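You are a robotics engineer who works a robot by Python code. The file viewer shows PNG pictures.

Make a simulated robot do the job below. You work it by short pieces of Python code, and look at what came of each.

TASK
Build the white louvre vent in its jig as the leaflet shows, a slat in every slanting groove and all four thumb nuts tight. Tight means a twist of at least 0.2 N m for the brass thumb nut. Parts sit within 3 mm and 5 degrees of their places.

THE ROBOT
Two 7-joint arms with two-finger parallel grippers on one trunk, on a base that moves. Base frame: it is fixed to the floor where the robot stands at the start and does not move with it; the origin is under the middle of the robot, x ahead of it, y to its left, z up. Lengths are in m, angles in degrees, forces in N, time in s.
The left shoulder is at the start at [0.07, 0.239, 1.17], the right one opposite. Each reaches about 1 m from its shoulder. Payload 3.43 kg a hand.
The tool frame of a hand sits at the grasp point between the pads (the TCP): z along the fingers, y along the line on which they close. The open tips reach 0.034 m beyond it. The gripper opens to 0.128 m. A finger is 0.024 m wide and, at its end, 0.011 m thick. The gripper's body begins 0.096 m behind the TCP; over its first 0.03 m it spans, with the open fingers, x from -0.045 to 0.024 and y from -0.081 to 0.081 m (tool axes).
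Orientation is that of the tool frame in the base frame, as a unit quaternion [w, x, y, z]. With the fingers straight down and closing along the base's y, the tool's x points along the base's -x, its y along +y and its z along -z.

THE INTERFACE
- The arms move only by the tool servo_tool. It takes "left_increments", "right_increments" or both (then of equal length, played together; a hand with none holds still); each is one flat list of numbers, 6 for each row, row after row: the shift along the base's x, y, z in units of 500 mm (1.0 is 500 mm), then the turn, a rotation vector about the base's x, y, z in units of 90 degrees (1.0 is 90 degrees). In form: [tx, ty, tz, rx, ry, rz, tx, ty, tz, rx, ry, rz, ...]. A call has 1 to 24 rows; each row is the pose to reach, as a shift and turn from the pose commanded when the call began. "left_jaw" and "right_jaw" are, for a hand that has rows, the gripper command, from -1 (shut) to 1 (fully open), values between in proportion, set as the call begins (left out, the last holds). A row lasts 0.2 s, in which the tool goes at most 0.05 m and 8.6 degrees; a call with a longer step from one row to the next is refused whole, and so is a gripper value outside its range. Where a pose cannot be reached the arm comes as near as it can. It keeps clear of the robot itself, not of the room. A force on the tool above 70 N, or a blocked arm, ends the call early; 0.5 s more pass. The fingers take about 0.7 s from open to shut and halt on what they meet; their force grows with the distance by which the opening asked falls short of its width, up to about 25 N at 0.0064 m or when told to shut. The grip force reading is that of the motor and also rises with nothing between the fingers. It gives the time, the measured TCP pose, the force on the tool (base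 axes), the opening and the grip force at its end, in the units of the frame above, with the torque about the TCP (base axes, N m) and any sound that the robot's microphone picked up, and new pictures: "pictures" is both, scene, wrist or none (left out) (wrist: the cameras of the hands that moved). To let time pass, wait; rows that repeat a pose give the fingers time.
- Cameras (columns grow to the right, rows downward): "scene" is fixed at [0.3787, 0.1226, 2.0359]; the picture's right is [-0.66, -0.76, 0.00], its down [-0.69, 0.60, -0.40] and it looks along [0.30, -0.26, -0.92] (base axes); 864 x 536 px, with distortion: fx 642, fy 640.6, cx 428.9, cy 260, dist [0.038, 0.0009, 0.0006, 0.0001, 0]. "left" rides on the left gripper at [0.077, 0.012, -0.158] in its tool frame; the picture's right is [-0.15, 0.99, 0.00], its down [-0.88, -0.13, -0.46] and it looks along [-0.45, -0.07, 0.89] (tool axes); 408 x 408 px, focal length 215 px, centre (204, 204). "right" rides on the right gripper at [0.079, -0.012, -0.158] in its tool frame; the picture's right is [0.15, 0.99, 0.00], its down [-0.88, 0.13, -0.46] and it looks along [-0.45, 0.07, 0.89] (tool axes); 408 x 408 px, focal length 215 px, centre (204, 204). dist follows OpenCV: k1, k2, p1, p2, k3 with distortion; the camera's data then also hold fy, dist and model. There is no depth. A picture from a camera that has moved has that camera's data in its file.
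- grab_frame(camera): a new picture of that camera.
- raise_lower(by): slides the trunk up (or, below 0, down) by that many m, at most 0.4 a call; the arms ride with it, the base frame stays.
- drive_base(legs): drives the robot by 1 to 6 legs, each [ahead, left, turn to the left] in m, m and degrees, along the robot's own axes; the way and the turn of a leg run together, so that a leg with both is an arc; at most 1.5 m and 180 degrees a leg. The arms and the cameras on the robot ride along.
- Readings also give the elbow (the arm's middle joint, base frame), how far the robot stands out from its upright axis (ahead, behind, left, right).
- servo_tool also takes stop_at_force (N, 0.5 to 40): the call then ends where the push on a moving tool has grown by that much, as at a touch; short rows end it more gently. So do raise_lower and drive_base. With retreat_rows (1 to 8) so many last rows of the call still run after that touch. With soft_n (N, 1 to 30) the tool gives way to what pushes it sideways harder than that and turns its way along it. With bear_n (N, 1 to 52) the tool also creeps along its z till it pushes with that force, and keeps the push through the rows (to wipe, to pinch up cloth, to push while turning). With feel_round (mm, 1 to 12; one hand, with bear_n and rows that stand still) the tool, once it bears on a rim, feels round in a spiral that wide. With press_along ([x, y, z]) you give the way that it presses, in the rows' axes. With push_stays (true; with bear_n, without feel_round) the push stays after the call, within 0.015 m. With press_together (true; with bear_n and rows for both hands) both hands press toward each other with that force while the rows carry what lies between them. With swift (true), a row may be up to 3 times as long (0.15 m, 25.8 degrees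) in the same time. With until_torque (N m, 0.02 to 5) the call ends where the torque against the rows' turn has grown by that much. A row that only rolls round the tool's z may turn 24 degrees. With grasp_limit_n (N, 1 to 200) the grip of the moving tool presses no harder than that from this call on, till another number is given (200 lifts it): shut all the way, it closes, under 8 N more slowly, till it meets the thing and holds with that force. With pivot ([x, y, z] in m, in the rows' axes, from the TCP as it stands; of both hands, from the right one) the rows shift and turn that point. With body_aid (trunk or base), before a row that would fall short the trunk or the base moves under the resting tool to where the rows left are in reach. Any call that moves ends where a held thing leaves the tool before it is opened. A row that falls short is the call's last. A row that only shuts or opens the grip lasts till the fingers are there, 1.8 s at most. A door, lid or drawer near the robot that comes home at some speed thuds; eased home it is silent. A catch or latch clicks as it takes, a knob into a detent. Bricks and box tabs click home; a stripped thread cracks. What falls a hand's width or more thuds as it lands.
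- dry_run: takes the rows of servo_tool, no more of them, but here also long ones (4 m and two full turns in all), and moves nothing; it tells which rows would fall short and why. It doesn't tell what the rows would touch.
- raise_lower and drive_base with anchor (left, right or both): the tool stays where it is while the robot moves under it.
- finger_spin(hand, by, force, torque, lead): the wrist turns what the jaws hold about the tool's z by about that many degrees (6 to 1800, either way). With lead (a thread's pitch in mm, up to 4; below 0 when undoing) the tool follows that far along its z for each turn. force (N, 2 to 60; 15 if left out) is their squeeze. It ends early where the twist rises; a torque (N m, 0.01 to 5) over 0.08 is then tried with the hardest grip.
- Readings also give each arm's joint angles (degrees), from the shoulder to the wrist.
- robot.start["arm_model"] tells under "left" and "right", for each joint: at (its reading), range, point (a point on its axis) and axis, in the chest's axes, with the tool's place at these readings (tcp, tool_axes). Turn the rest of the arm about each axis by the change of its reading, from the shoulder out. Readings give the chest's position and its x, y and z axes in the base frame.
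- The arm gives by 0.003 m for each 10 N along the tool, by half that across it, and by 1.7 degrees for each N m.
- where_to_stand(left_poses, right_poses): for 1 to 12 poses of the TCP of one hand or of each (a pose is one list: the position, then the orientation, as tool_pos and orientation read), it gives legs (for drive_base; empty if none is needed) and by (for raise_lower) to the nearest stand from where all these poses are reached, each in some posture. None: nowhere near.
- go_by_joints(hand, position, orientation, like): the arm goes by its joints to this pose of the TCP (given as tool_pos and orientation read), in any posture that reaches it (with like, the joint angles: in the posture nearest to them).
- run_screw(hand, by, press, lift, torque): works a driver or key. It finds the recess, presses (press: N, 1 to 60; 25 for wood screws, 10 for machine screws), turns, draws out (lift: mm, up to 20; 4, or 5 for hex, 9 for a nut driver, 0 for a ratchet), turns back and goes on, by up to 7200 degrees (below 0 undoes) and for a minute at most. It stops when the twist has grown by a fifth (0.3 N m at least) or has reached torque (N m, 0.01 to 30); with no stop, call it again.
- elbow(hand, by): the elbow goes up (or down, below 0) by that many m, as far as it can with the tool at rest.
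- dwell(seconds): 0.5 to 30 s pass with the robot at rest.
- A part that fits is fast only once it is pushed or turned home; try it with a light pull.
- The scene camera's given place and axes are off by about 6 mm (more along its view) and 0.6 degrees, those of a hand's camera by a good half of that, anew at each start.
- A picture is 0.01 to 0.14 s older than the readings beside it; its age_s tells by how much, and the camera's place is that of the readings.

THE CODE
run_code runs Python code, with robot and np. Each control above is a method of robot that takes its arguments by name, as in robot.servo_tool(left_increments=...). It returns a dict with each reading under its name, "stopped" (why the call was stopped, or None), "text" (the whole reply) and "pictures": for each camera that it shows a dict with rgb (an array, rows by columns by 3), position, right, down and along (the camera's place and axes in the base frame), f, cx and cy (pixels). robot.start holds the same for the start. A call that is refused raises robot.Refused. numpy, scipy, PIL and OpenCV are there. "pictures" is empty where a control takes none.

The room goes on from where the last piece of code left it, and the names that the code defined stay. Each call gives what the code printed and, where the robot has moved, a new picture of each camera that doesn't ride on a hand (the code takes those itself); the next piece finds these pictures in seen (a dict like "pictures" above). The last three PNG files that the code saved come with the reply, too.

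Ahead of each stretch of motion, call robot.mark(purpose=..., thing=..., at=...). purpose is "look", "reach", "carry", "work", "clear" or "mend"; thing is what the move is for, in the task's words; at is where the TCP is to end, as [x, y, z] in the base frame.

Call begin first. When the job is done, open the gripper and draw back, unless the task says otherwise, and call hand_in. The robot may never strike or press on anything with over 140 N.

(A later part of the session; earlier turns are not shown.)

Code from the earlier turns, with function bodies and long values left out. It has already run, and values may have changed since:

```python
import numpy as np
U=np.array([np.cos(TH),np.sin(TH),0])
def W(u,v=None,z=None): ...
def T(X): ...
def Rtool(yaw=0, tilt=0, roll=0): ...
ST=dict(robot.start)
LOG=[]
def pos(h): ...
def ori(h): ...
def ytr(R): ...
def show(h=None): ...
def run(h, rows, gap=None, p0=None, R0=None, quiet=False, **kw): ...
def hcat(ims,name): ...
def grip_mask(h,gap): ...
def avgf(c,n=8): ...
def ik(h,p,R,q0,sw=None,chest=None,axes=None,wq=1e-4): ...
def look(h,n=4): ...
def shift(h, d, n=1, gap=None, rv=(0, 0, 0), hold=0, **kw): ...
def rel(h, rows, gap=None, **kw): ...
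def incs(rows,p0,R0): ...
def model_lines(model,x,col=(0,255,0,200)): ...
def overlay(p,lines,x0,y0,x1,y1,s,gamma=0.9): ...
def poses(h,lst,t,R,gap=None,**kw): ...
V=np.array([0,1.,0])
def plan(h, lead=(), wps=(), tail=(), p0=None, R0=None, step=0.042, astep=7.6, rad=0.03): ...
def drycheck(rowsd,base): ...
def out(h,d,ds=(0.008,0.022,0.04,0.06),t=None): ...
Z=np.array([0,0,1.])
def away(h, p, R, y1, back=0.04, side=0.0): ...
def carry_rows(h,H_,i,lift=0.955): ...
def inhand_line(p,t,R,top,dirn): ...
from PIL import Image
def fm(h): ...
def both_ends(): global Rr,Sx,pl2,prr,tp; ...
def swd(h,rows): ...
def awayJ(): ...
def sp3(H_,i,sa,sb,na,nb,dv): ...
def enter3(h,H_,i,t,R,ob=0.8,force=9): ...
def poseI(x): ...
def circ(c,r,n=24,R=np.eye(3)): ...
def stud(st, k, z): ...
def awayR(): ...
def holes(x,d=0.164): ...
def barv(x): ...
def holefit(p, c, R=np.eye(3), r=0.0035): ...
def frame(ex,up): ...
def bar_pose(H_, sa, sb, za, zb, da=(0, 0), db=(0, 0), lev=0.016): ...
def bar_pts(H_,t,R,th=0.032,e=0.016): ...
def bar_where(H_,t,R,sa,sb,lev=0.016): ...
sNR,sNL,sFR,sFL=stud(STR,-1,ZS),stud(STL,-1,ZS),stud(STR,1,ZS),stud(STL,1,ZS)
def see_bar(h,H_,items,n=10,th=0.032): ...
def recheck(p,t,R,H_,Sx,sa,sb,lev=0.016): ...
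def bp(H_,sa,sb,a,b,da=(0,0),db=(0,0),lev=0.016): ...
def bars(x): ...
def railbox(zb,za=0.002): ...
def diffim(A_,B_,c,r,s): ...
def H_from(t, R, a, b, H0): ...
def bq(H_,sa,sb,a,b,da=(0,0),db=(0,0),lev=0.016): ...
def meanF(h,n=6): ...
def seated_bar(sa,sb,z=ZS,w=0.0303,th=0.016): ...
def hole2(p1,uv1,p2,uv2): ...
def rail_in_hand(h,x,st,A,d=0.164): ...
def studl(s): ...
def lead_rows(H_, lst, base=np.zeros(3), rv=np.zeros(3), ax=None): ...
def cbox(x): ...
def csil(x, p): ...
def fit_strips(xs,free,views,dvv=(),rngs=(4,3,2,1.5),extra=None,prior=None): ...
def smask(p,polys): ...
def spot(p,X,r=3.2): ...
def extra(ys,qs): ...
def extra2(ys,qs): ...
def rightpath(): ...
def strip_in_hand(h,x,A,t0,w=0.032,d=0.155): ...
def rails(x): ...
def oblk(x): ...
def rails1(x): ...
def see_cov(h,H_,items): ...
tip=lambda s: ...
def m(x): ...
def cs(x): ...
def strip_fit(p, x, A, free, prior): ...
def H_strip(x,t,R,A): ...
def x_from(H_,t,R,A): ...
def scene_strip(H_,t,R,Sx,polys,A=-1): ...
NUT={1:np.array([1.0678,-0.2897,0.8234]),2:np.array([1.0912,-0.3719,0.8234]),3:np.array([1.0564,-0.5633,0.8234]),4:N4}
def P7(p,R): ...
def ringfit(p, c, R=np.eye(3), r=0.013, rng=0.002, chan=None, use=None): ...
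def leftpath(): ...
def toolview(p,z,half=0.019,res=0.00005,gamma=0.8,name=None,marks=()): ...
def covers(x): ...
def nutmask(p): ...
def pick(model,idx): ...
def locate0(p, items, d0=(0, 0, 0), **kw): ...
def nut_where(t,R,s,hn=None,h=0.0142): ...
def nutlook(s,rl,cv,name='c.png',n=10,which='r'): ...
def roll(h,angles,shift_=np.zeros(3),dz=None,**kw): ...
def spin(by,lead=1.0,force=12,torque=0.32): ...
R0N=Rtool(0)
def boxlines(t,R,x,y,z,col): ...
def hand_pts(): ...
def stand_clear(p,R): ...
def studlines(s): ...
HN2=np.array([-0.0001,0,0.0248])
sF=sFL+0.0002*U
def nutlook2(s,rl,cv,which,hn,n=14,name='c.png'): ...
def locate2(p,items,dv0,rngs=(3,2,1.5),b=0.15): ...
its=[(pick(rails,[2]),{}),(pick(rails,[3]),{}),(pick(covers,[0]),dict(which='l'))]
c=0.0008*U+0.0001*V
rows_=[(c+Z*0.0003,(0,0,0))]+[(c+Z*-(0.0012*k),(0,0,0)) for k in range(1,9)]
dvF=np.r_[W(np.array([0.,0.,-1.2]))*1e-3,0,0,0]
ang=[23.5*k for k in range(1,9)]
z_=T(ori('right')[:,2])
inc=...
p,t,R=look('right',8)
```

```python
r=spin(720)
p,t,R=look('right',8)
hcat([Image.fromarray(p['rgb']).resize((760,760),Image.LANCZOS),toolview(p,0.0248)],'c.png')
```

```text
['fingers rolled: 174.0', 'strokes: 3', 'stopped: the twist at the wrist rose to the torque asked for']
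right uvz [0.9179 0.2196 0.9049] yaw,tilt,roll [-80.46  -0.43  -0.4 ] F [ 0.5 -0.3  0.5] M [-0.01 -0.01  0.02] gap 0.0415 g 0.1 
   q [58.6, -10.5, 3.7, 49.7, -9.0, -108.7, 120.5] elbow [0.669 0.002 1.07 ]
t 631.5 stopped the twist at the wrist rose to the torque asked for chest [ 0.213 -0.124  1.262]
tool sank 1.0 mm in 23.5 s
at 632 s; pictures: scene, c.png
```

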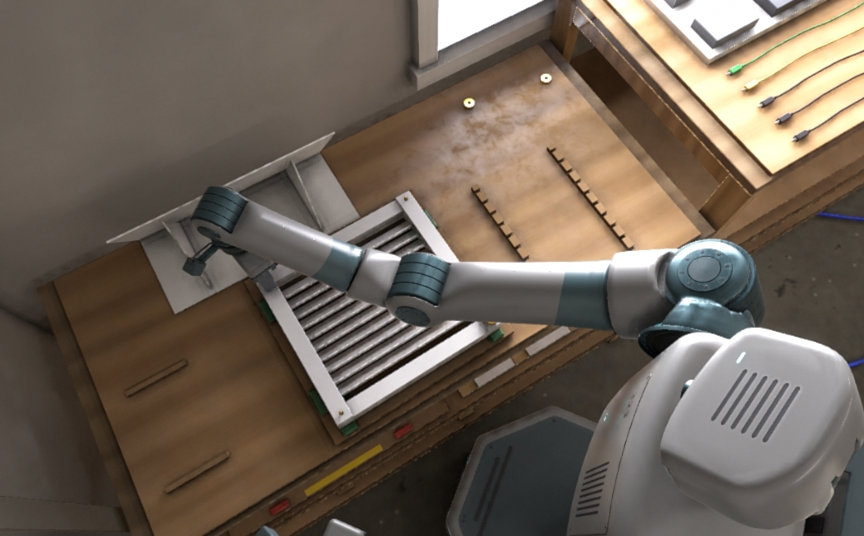

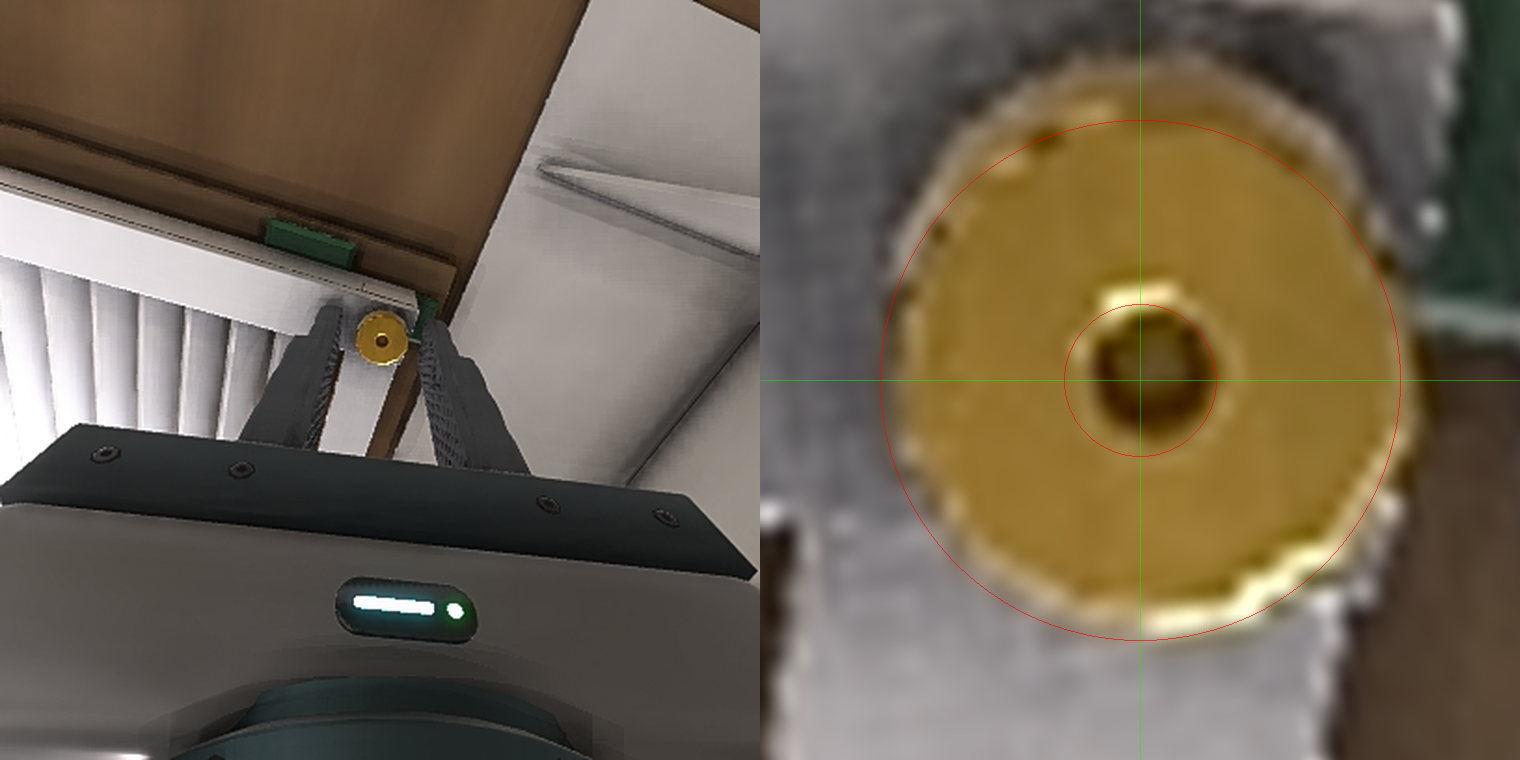

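```python
print([l for l in LOG[-1][1].split('\n') if 'stopped' in l])
n2=NUT[2]+[0.0002,0.0008,0]
hv=np.array([n2[0],n2[1],0.893])
lead=out('right',(0,0,1),(0.008,0.022,0.04))
wps=[((0.895,0.195,0.965),Rtool(-72)),((0.865,0.02,0.975),Rtool(-40)),((0.90,-0.19,0.965),Rtool(-12)),(hv+[-0.02,0.012,0.045],Rtool(0)),(hv,Rtool(0))]
rows=plan('right',lead,wps,(),rad=0.05);print(len(rows))
q=ST['right_joint angles']
for p_,R_ in rows:
    q,e,el=ik('right',p_,R_,q);print(T(p_).round(3),ytr(R_),q,e,el,'clear %.3f'%stand_clear(p_,R_))
r=robot.dry_run(right_increments=incs(rows,pos('right'),ori('right')));print(r)
```

```text
['stopped: the twist at the wrist rose to the torque asked for']
21
[0.918 0.22  0.913] [-80.46  -0.43  -0.4 ] [  59.4  -10.4    3.8   48.3   -8.9 -108.4  120.5] 0.0 [0.67  0.005 1.077] clear 0.027
[0.918 0.22  0.927] [-80.46  -0.43  -0.4 ] [  60.1  -10.4    3.8   49.2   -8.9 -110.   120.5] 0.0 [0.672 0.006 1.081] clear 0.021
[0.918 0.22  0.945] [-80.46  -0.43  -0.4 ] [  61.   -10.5    3.8   50.2   -8.9 -112.   120.4] 0.0 [0.674 0.009 1.088] clear 0.019
[0.9   0.194 0.96 ] [-72.93  -0.12  -0.12] [  59.4  -21.6   26.3   63.1  -36.8 -114.    96.1] 0.0 [0.616 0.051 1.083] clear 0.039
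[0.889 0.158 0.967] [-65.41  -0.01  -0.01] [  58.1  -22.    29.3   68.1  -40.4 -114.    83.1] 0.0232 [0.611 0.049 1.074] clear 0.047
[0.882 0.118 0.969] [-57.89  -0.    -0.  ] [  56.3  -22.    32.4   74.2  -43.8 -114.    69. ] 0.0418 [0.607 0.044 1.062] clear 0.055
[0.875 0.077 0.972] [-50.38  -0.    -0.  ] [  54.9  -22.    36.    80.4  -47.5 -114.    54. ] 0.0559 [0.604 0.04  1.053] clear 0.064
[0.87  0.036 0.973] [-43.17  -0.    -0.  ] [  55.1  -22.    41.1   86.   -52.1 -114.    38.2] 0.0634 [0.605 0.039 1.052] clear 0.072
[ 0.87  -0.005  0.973] [-36.76  -0.    -0.  ] [  57.5  -22.    48.4   91.   -58.2 -114.    21.9] 0.0596 [0.613 0.041 1.063] clear 0.075
[ 0.876 -0.047  0.972] [-31.12  -0.    -0.  ] [  59.7  -22.    54.5   96.6  -63.2 -114.     6.7] 0.044 [0.62  0.044 1.075] clear 0.074
[ 0.883 -0.088  0.97 ] [-25.63  -0.    -0.  ] [  60.7  -22.    58.1  102.6  -66.3 -114.    -6.6] 0.0219 [0.622 0.044 1.079] clear 0.075
[ 0.89  -0.129  0.968] [-20.14  -0.    -0.  ] [  60.8  -21.5   60.1  107.5  -67.8 -114.   -18.2] 0.0 [0.626 0.041 1.078] clear 0.091
[ 0.899 -0.169  0.966] [-15.06  -0.    -0.  ] [  61.3  -17.4   62.4  107.7  -67.5 -114.   -27.8] 0.0 [0.65  0.022 1.076] clear 0.115
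[ 0.918 -0.204  0.962] [-11.3  -0.   -0. ] [  61.4  -12.7   63.9  105.2  -66.1 -114.   -33.8] 0.0 [ 0.676 -0.003  1.073] clear 0.137
[ 0.945 -0.234  0.958] [-8.87 -0.   -0.  ] [  61.9   -7.5   65.1  100.2  -64.1 -113.3  -36.4] 0.0 [ 0.702 -0.031  1.074] clear 0.159
[ 0.974 -0.263  0.953] [-6.8 -0.  -0. ] [  62.6   -2.4   66.2   93.9  -62.2 -111.9  -37.6] 0.0 [ 0.727 -0.061  1.078] clear 0.184
[ 1.004 -0.292  0.949] [-4.73 -0.   -0.  ] [  63.3    2.8   67.2   86.9  -60.4 -110.1  -38.4] 0.0 [ 0.75  -0.093  1.084] clear 0.209
[ 1.033 -0.322  0.944] [-2.66 -0.   -0.  ] [  64.3    8.2   68.    78.9  -58.7 -107.9  -38.6] 0.0 [ 0.77  -0.128  1.093] clear 0.238
[ 1.061 -0.347  0.933] [-0.98 -0.   -0.  ] [  64.9   13.3   69.    70.3  -57.  -104.8  -37.8] 0.0 [ 0.786 -0.162  1.101] clear 0.264
[ 1.083 -0.366  0.912] [-0. -0. -0.] [  64.8   17.7   70.2   61.3  -55.3 -100.5  -35.6] 0.0 [ 0.796 -0.193  1.104] clear 0.284
[ 1.091 -0.371  0.893] [ 0. -0. -0.] [ 64.1  19.3  71.1  56.9 -54.4 -97.9 -33.8] 0.0 [ 0.797 -0.206  1.102] clear 0.289
{'stopped': None, 'text': 'every row is in reach', 'every row is in reach': '', 'pictures': {}}
at 632 s; pictures: scene
```

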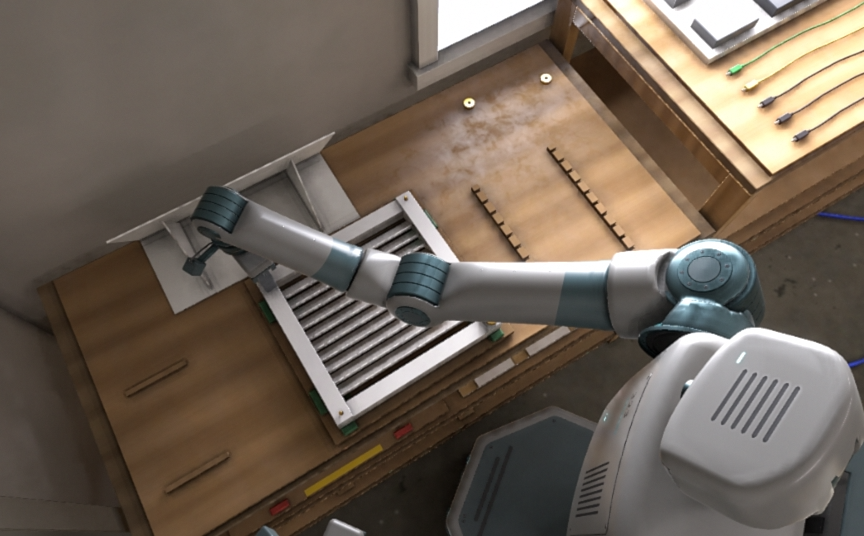

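```python
robot.mark(purpose='clear',thing='second thumb nut',at=list(rows[4][0]))
run('right',rows[:5],None,quiet=True);show('right')
if ST['right_joint angles'][2]<-15 and np.linalg.norm(pos('right')-rows[4][0])<0.006:
    robot.mark(purpose='reach',thing='third thumb nut',at=list(W(np.array([n2[0],n2[1],0.848]))))
    run('right',rows[5:],None,rows[4][0],rows[4][1],quiet=True);show('right')
    p,t,R=look('right',10);print(T(t).round(4),ytr(R))
    hcat([Image.fromarray(p['rgb']).resize((760,760),Image.LANCZOS),toolview(p,T(t)[2]-0.8234)],'c.png')
```

```text
right uvz [0.8903 0.1576 0.967 ] yaw,tilt,roll [-65.19  -0.1    0.31] F [-0.4 -0.5  0.2] M [-0.01 -0.03  0.02] gap 0.0415 g 0.1 
   q [77.8, 25.3, -76.2, 74.6, 77.0, -94.6, 148.6] elbow [ 0.817 -0.179  1.184]
t 635.5 stopped None chest [ 0.214 -0.126  1.26 ]
right uvz [ 1.0907 -0.368   0.8937] yaw,tilt,roll [ 0.18 -0.34 -0.03] F [0.1 0.6 0.4] M [-0.01 -0.01  0.  ] gap 0.0415 g 0.0 
   q [68.0, 68.0, -76.7, 59.6, 86.6, -79.8, 26.7] elbow [ 0.779 -0.49   1.196]
t 640.2 stopped None chest [ 0.215 -0.127  1.259]
[ 1.0914 -0.3678  0.8934] [ 0.03 -0.26  0.02]
at 640 s; pictures: scene, c.png
```

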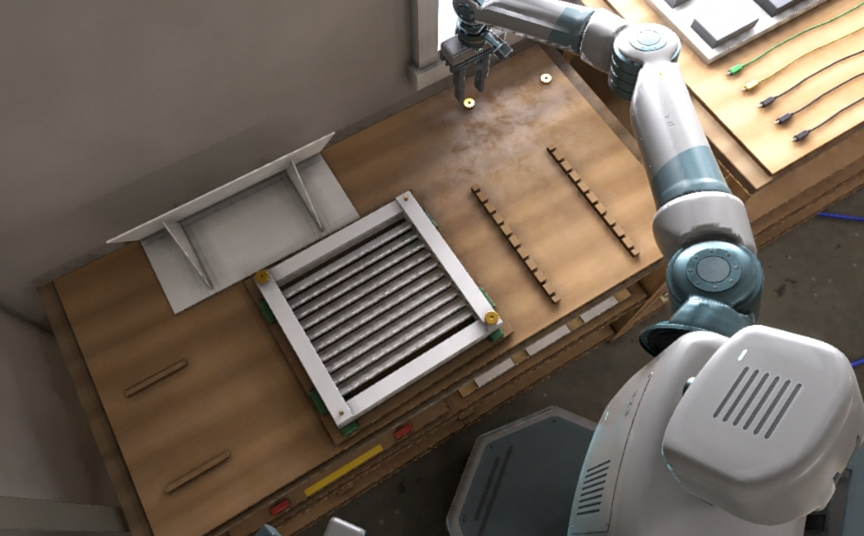

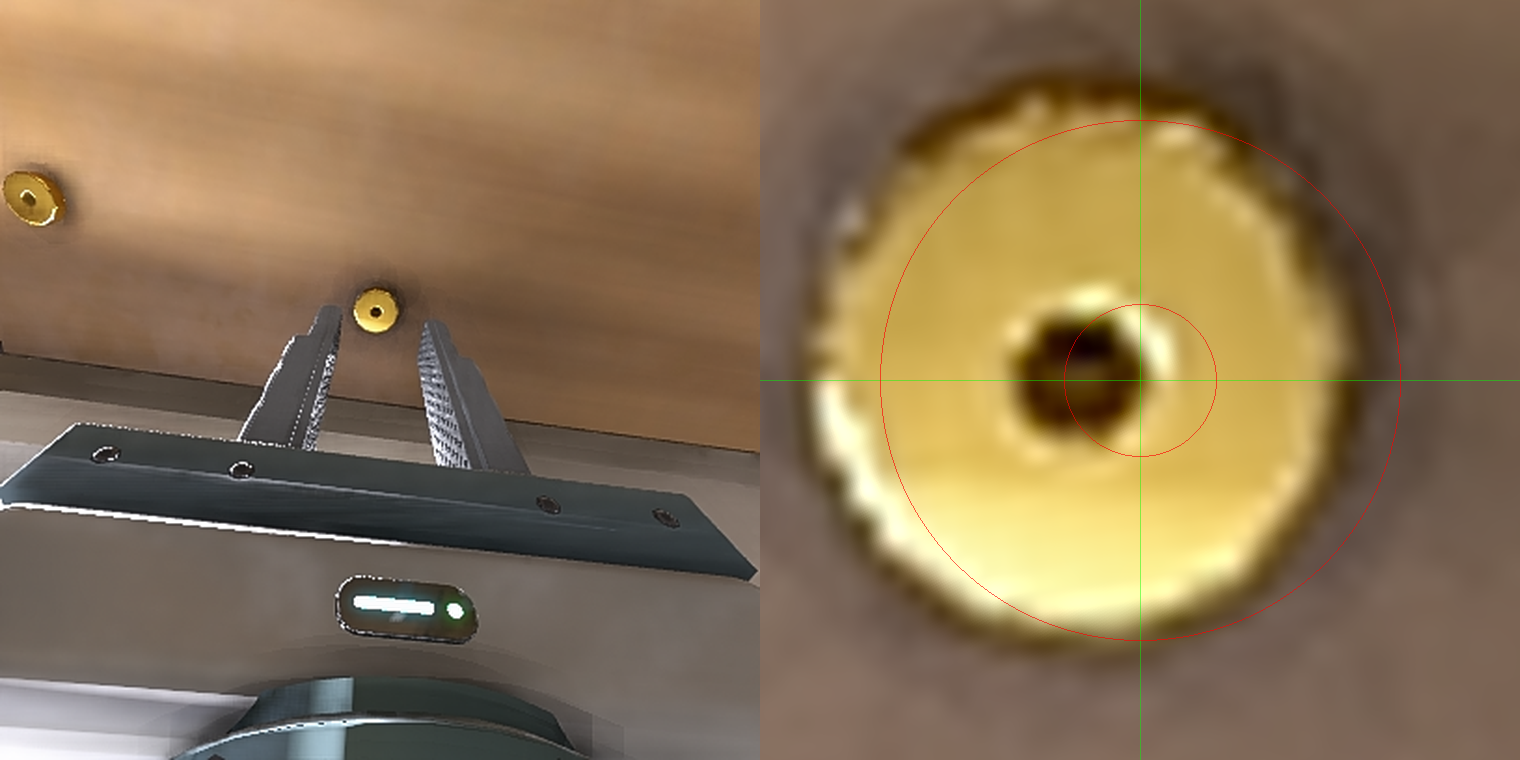

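```python
t_=T(t);dz=t_[2]-0.8234
pn=T(t+R@np.array([0.0002,-0.0030,dz]));pg=np.array([pn[0],pn[1],0.8474]);print(pg)
poses('right',[(pg+(t_-pg)*[g,g,f],R0N) for g,f in((0.3,0.65),(0,0.33),(0,0.1),(0,0))],t,R)
show('right')
p,t,R=look('right',6);print(T(t).round(4))
hcat([Image.fromarray(p['rgb']).resize((760,760),Image.LANCZOS),toolview(p,0.0248)],'c.png')
```

```text
[ 1.09092192 -0.37081621  0.8474    ]
right uvz [ 1.0909 -0.3729  0.8482] yaw,tilt,roll [ 0.18 -0.34 -0.03] F [-0.4 -0.3  0.3] M [-0.01  0.03 -0.01] gap 0.0415 g 0.1 
   q [63.4, 65.8, -76.4, 55.6, 87.3, -75.2, 24.6] elbow [ 0.78  -0.48   1.175]
t 641.7 stopped None chest [ 0.215 -0.127  1.259]
[ 1.0909 -0.3719  0.8466]
at 642 s; pictures: scene, c.png
```

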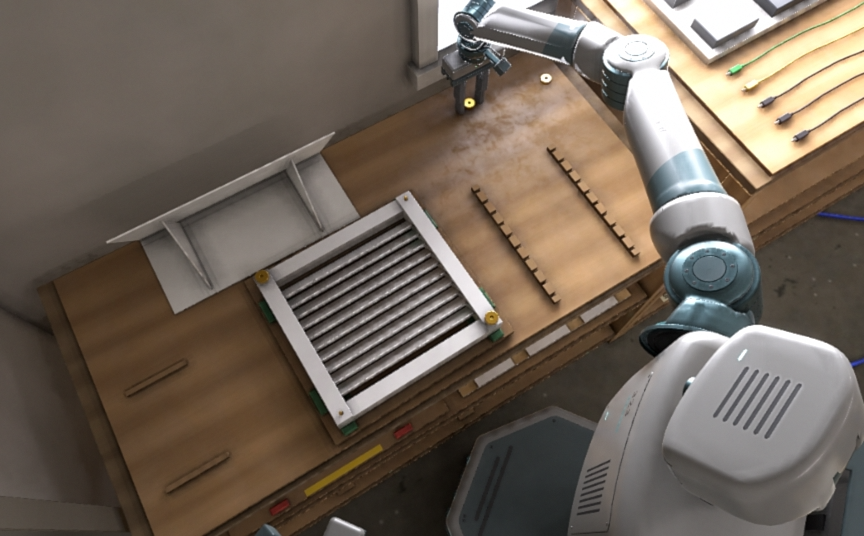

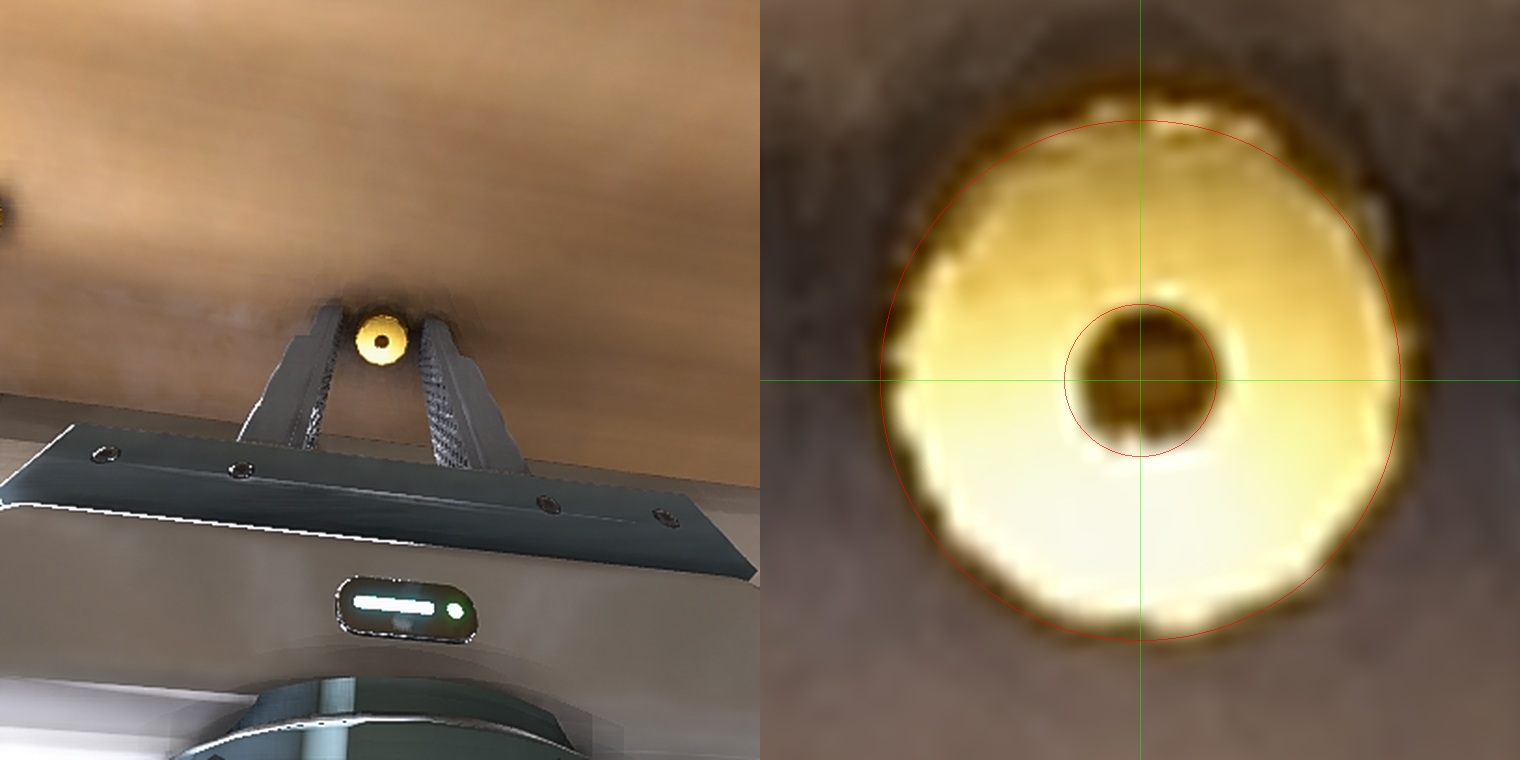

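```python
shift('right',(0,0,0),gap=0);show('right')
assert 0.024<ST['right_finger_gap']<0.028
hv=np.array([sFR[0],sFR[1],0.9445])
lead=out('right',(0,0,1),(0.008,0.025))
wps=[((1.065,-0.345,0.93),R0N),((0.95,-0.175,0.958),R0N),(hv+[0.002,-0.01,0.01],R0N),(hv,R0N)]
rows=plan('right',lead,wps,(),rad=0.05);print(len(rows),min(stand_clear(*r_) for r_ in rows))
drycheck({'right':rows},{'right':(pos('right'),ori('right'))})
robot.mark(purpose='carry',thing='third thumb nut, onto the far-right stud',at=list(W(np.array([sFR[0],sFR[1],0.909]))))
run('right',rows,None,quiet=True);show('right')
p,t,R=look('right',16);p['mask']=grip_mask('right',ST['right_finger_gap'])|nutmask(p);print(T(t).round(4));PH3=p
hcat([overlay(p,model_lines(covers,dict(which='r'))+model_lines(rails,{})+studlines(sFR),100,0,408,280,3.6,0.9),toolview(p,0.0248)],'c.png')
```

```text
right uvz [ 1.0908 -0.3734  0.8483] yaw,tilt,roll [ 0.18  0.14 -0.33] F [ 0.4 -0.   1. ] M [-0.01 -0.    0.01] gap 0.0258 g 25.1 
   q [63.4, 66.1, -76.5, 56.2, 86.9, -74.9, 25.1] elbow [ 0.781 -0.482  1.173]
t 642.2 stopped None chest [ 0.215 -0.127  1.259]
11 0.059525616851466456
right uvz [ 0.9253 -0.109   0.9438] yaw,tilt,roll [ 0.18 -0.03  0.34] F [-0.1 -0.3 -0.9] M [-0.02  0.01  0.01] gap 0.0258 g 24.8 
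   q [72.8, 59.4, -77.5, 99.6, 81.1, -88.7, 75.1] elbow [ 0.807 -0.428  1.193]
t 645.5 stopped None chest [ 0.216 -0.128  1.259]
[ 0.9257 -0.1084  0.944 ]
at 646 s; pictures: scene, c.png
```

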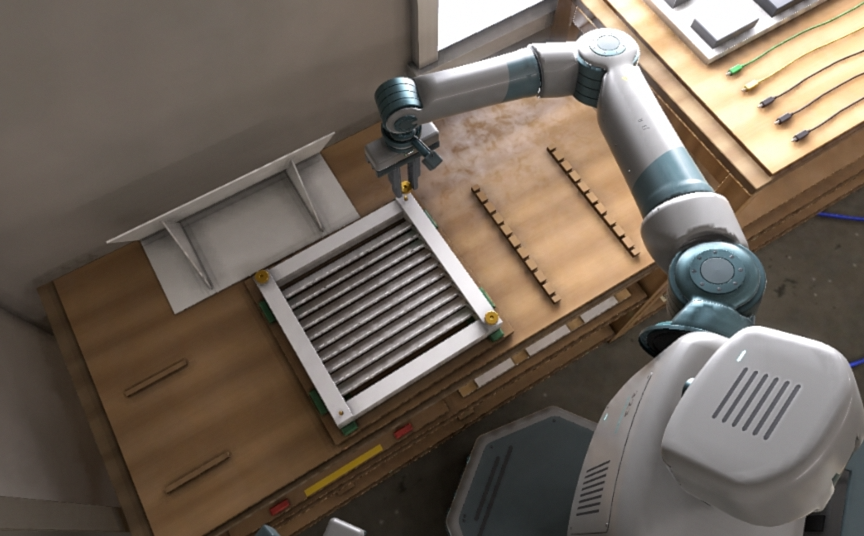

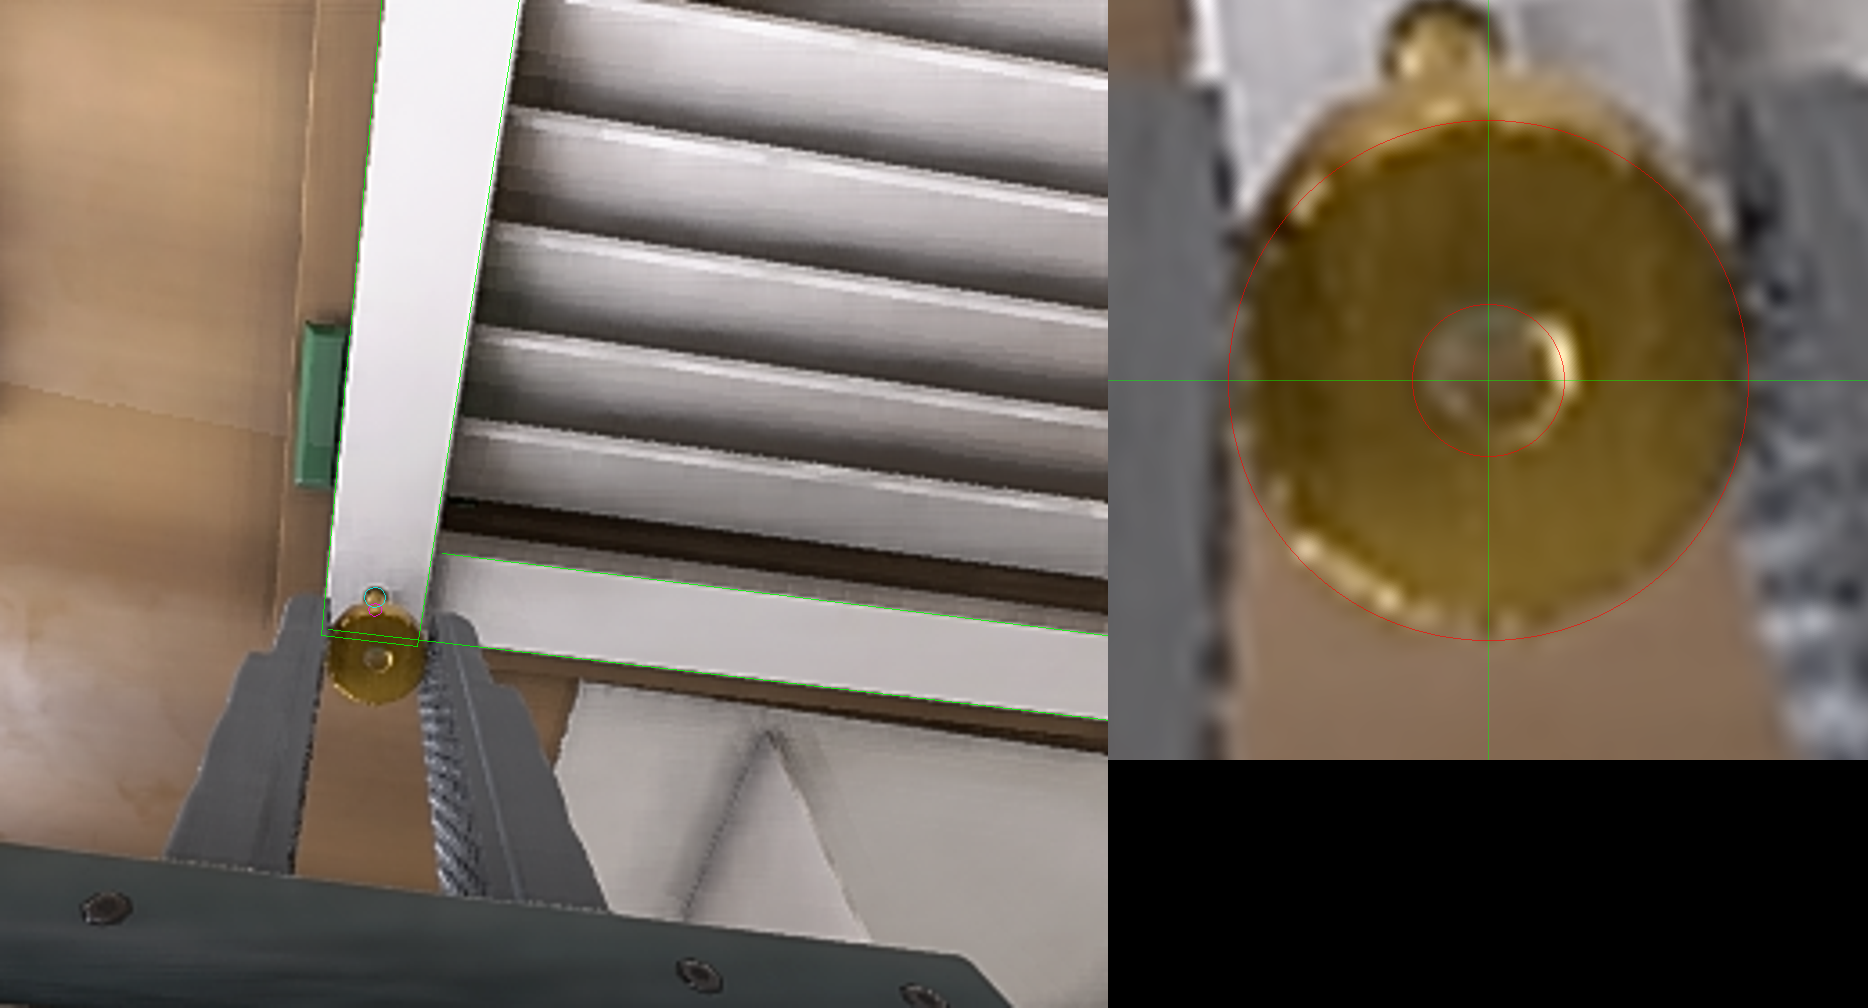

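```python
itsR=[(pick(rails,[2]),{}),(pick(rails,[3]),{}),(pick(covers,[0]),dict(which='r')),(pick(covers,[1]),dict(which='r'))]
HN3=np.array([0.0004,0,0.0248])
for dz in(-2,2,0):
    t,R=locate2(p,itsR,np.r_[0,0,dz*1e-3,0,0,0]);print(dz,T(t).round(4),ytr(R));d=nut_where(t,R,sFR,HN3)
a=overlay(p,model_lines(covers,dict(which='r'))+model_lines(rails,{})+studlines(sFR),180,145,230,200,16,1.1)
hcat([a,overlay(p,[],180,145,230,200,16,1.1)],'c.png')
```

```text
shift mm [ 0.8 -0.5 -2. ] per edge n, median px [(39, -0.32), (44, -0.22), (35, -0.16), (33, -0.21)]
-2 [ 0.9265 -0.1089  0.942 ] [ 0.05 -0.02  0.31]
nut foot off the stud: dU -0.3 dV -0.4, over the tip 26.6 mm
shift mm [-0.3 -0.8  2. ] per edge n, median px [(39, -0.06), (44, -0.09), (36, 0.07), (34, 0.13)]
2 [ 0.9254 -0.1091  0.946 ] [ 0.05 -0.02  0.31]
nut foot off the stud: dU -1.4 dV -0.7, over the tip 30.6 mm
shift mm [ 0.2 -0.7  0. ] per edge n, median px [(39, -0.21), (44, -0.21), (35, -0.04), (33, -0.03)]
0 [ 0.926 -0.109  0.944] [ 0.05 -0.02  0.31]
nut foot off the stud: dU -0.8 dV -0.6, over the tip 28.6 mm
at 646 s; pictures: c.png
```

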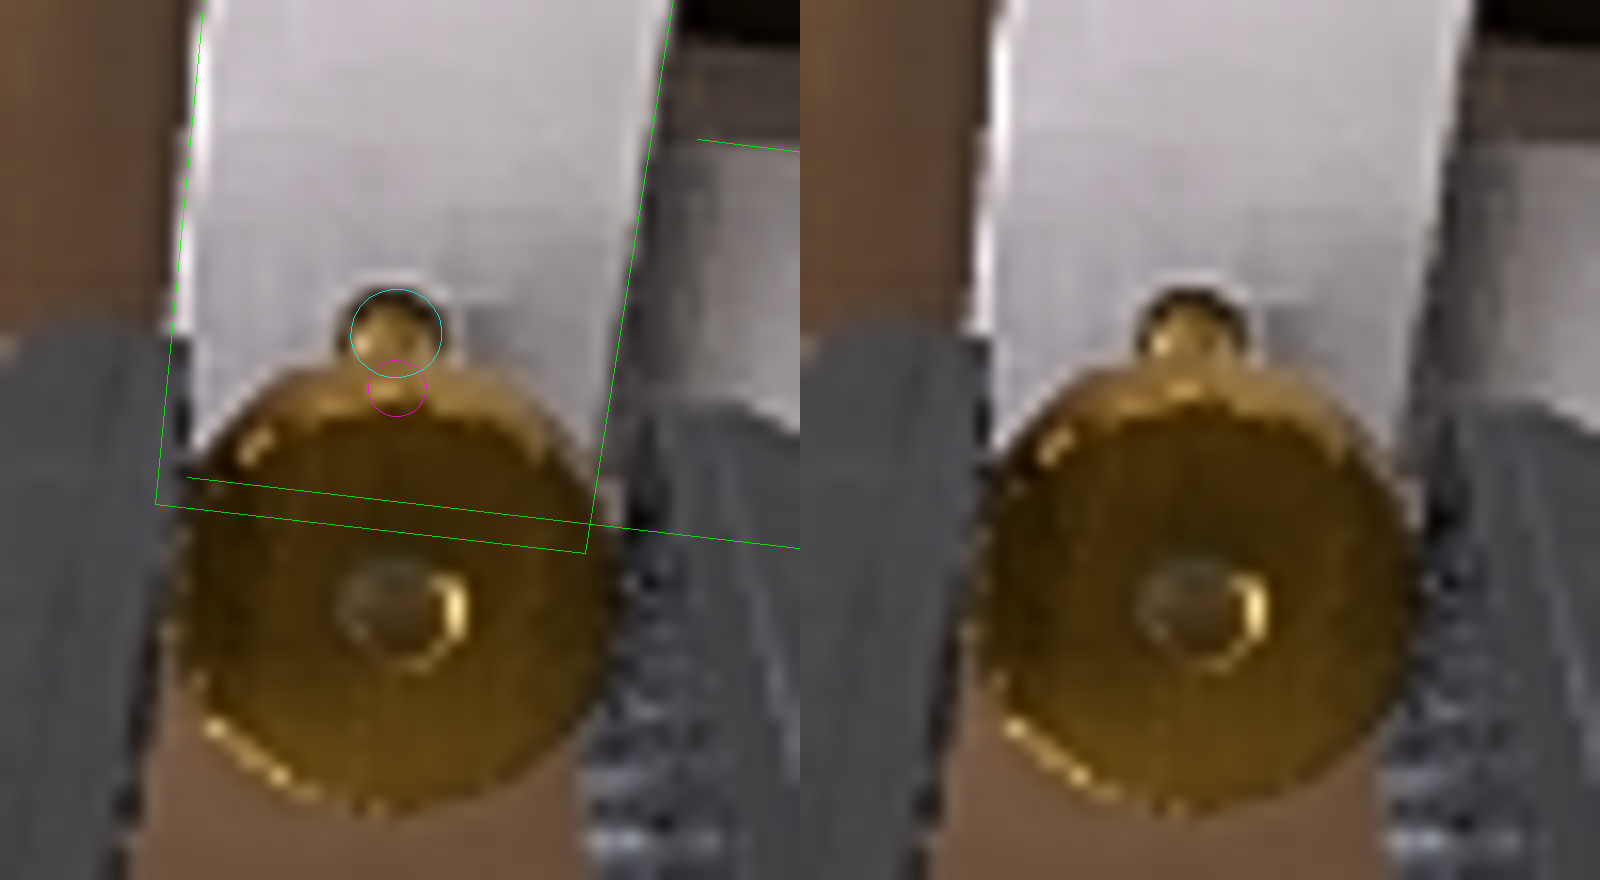

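```python
sR=sFR+0.0002*U-0.0002*V
c=0.0008*U+0.0004*V;rv=(-0.25,0,0)
rel('right',[(c*g+Z*-0.0255*f,np.array(rv)*g) for g,f in((0.7,0.4),(1,0.75),(1,0.95),(1,1))]);show('right')
def chk(s,its,hn,which,dz=-0.5,n=14):
    p,t,R=look('right',n);p['mask']=grip_mask('right',ST['right_finger_gap'])|nutmask(p);print('reading',T(t).round(4))
    t,R=locate2(p,its,np.r_[0,0,dz*1e-3,0,0,0]);print(T(t).round(4),ytr(R));d=nut_where(t,R,s,hn)
    hcat([overlay(p,model_lines(covers,dict(which=which))+model_lines(rails,{})+studlines(s),140,110,270,220,7,1.1),toolview(p,0.0248)],'c.png');return p,t,R,d
p,t,R,d=chk(sR,itsR,HN3,'r')
```

```text
right uvz [ 0.9278 -0.1095  0.9168] yaw,tilt,roll [ 0.18 -0.03  0.34] F [ 0.5 -0.1 -0.2] M [-0.02  0.02 -0.02] gap 0.0258 g 24.8 
   q [70.4, 58.8, -78.1, 98.3, 79.4, -86.2, 74.5] elbow [ 0.805 -0.426  1.182]
t 646.8 stopped None chest [ 0.216 -0.128  1.259]
reading [ 0.9273 -0.1078  0.916 ]
shift mm [ 0.9 -0.9 -0.5] per edge n, median px [(35, -0.29), (39, -0.23), (31, -0.21), (30, -0.19)]
[ 0.9282 -0.1087  0.9155] [ 0.02 -0.05  0.27]
nut foot off the stud: dU 1.2 dV -0.1, over the tip 0.1 mm
at 647 s; pictures: scene, c.png
```

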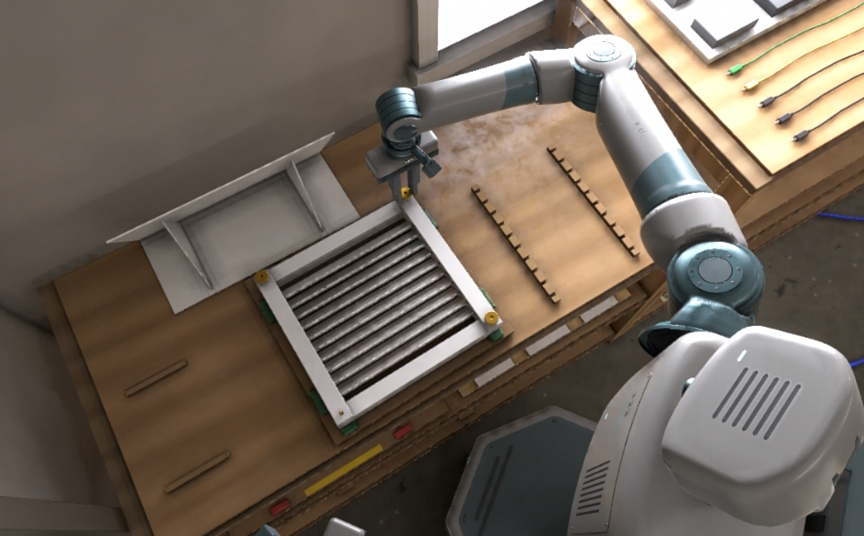

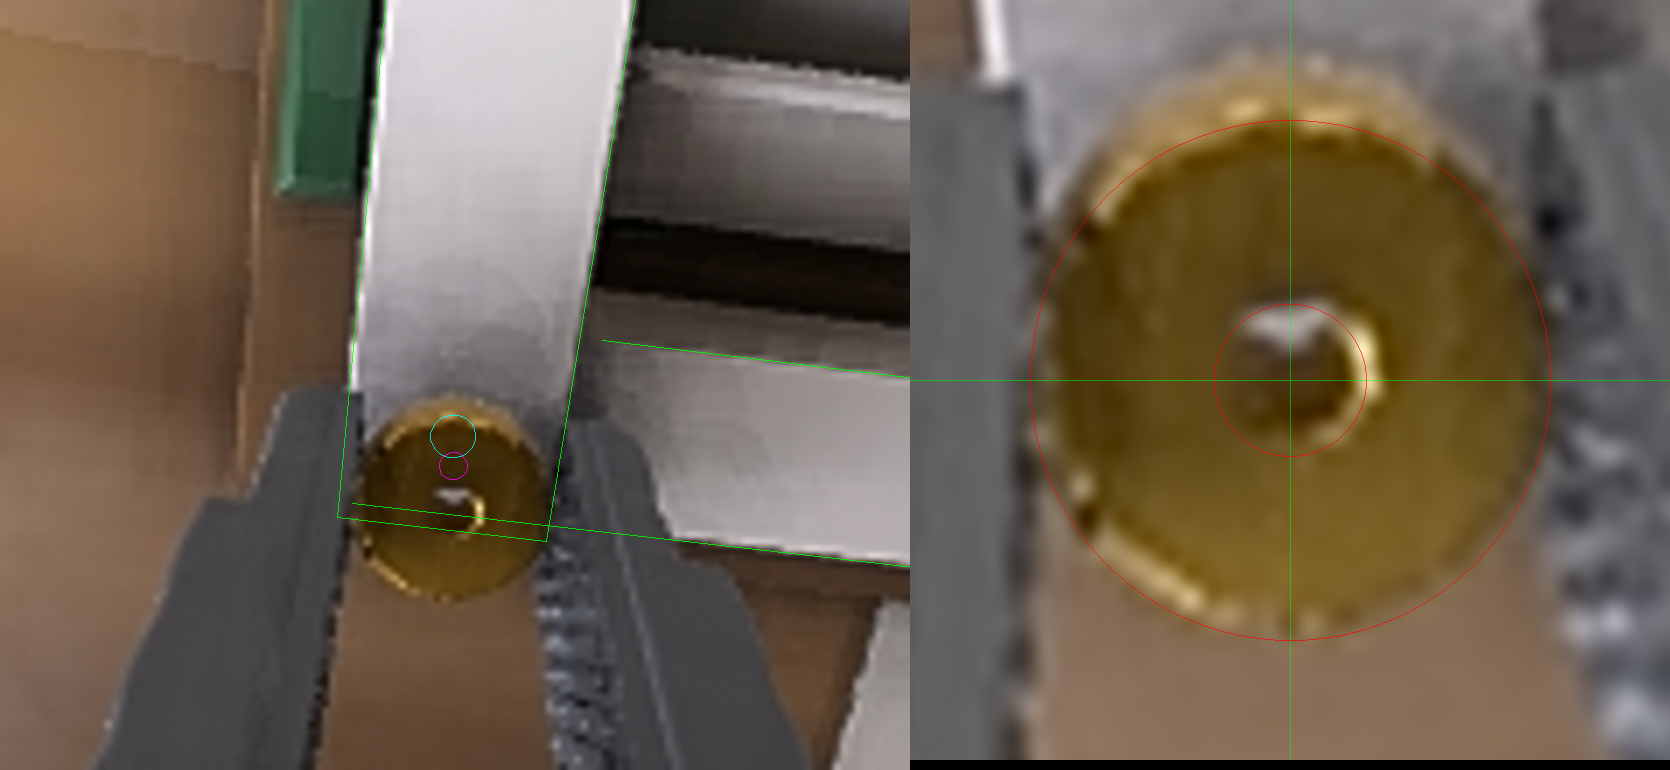

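```python
c=-0.0009*U+0.0001*V
rows_=[(c+Z*-0.0003,(0,0,0))]+[(c+Z*-(0.0003+0.0013*k),(0,0,0)) for k in range(1,10)]
rel('right',rows_,stop_at_force=4);show('right')
p,t,R,d=chk(sR,itsR,HN3,'r',dz=0)
```

```text
>> ["stopped in row 10 (right hand): the force on the tool changed by as much as was asked; the commanded pose now lies on the row's line, as far along as the tool got"]
right uvz [ 0.9266 -0.1076  0.9093] yaw,tilt,roll [ 0.18 -0.02  0.23] F [ 0.9 -0.1  1.4] M [-0.06 -0.06  0.03] gap 0.0258 g 24.9 
   q [69.5, 58.6, -78.2, 98.2, 78.7, -85.5, 74.7] elbow [ 0.807 -0.424  1.179]
t 649.6 stopped stopped in row 10 (right hand): the force on the tool changed by as much as was asked; the commanded pose now lies on the row's line, as far along as the tool got chest [ 0.216 -0.128  1.259]
reading [ 0.9261 -0.1077  0.9078]
shift mm [ 0.3 -1.   0. ] per edge n, median px [(33, -0.15), (38, -0.18), (30, -0.1), (29, -0.02)]
[ 0.9265 -0.1087  0.9078] [0.01 0.07 0.22]
nut foot off the stud: dU -0.5 dV -0.1, over the tip -7.6 mm
at 650 s; pictures: scene, c.png
```

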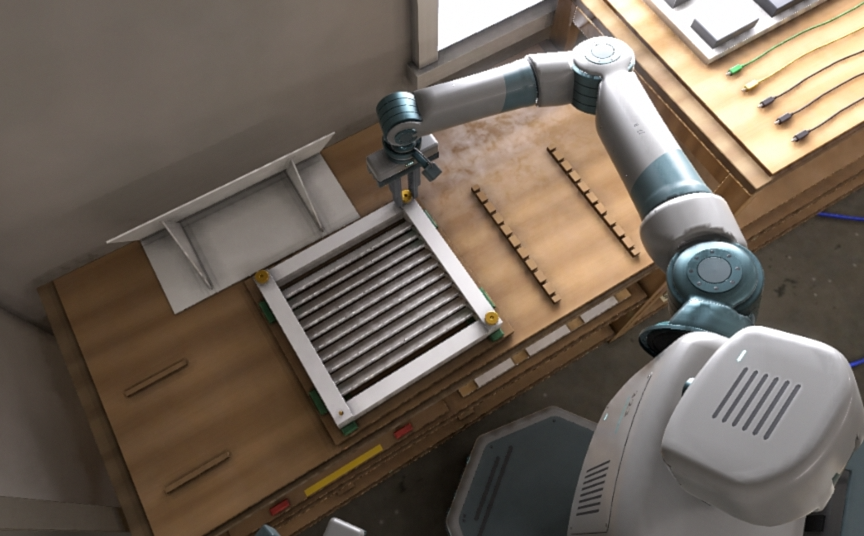

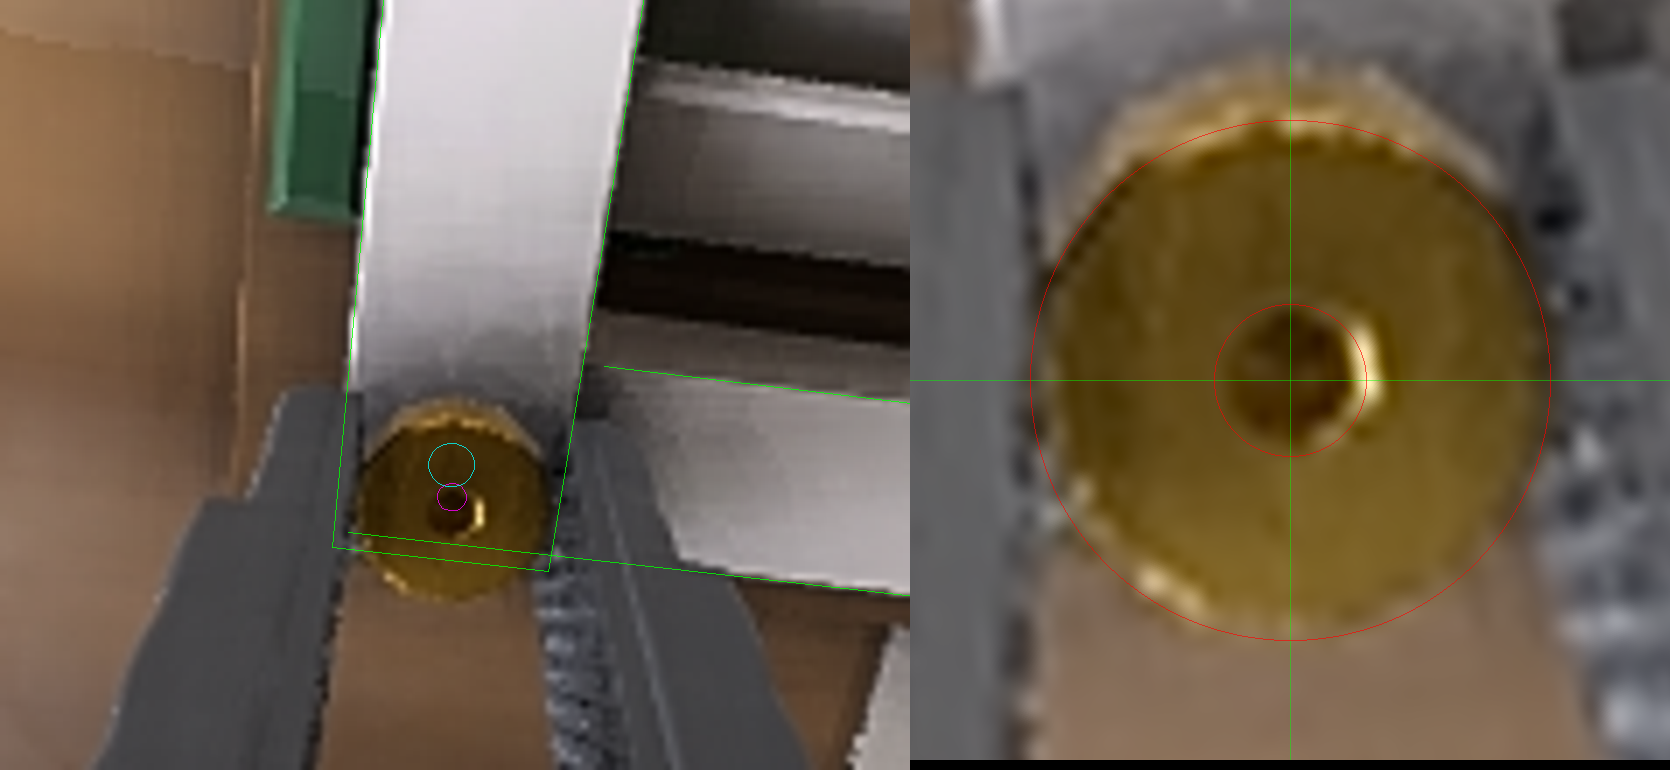

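```python
robot.mark(purpose='work',thing='third thumb nut, screwed tight on the far-right stud',at=list(W(np.array([sFR[0],sFR[1],0.905]))))
r=roll('right',[20,40,60,80],bear_n=3,until_torque=0.15);show('right')
if not r['stopped']:
    r=spin(1800)
p,t,R=look('right',8)
hcat([Image.fromarray(p['rgb']).resize((760,760),Image.LANCZOS),toolview(p,0.0248)],'c.png')
```

```text
right uvz [ 0.9262 -0.1081  0.909 ] yaw,tilt,roll [-79.98   0.01   0.41] F [1.9 0.3 3.3] M [-0.01 -0.02  0.  ] gap 0.0258 g 25.0 
   q [64.5, 58.1, -71.0, 98.3, 76.7, -88.5, 154.0] elbow [ 0.799 -0.425  1.161]
t 651.3 stopped None chest [ 0.215 -0.128  1.259]
['fingers rolled: 1080.0', 'strokes: 7']
right uvz [ 0.9254 -0.1083  0.9041] yaw,tilt,roll [-79.81   0.18   0.85] F [-0.3  1.1  0.1] M [ 0.01 -0.04 -0.01] gap 0.0405 g 0.0 
   q [36.7, 41.1, -22.0, 98.5, 52.6, -115.3, 140.5] elbow [ 0.745 -0.371  1.015]
t 719.2 stopped None chest [ 0.215 -0.128  1.26 ]
tool sank 4.9 mm in 67.9 s
at 719 s; pictures: scene, c.png
```

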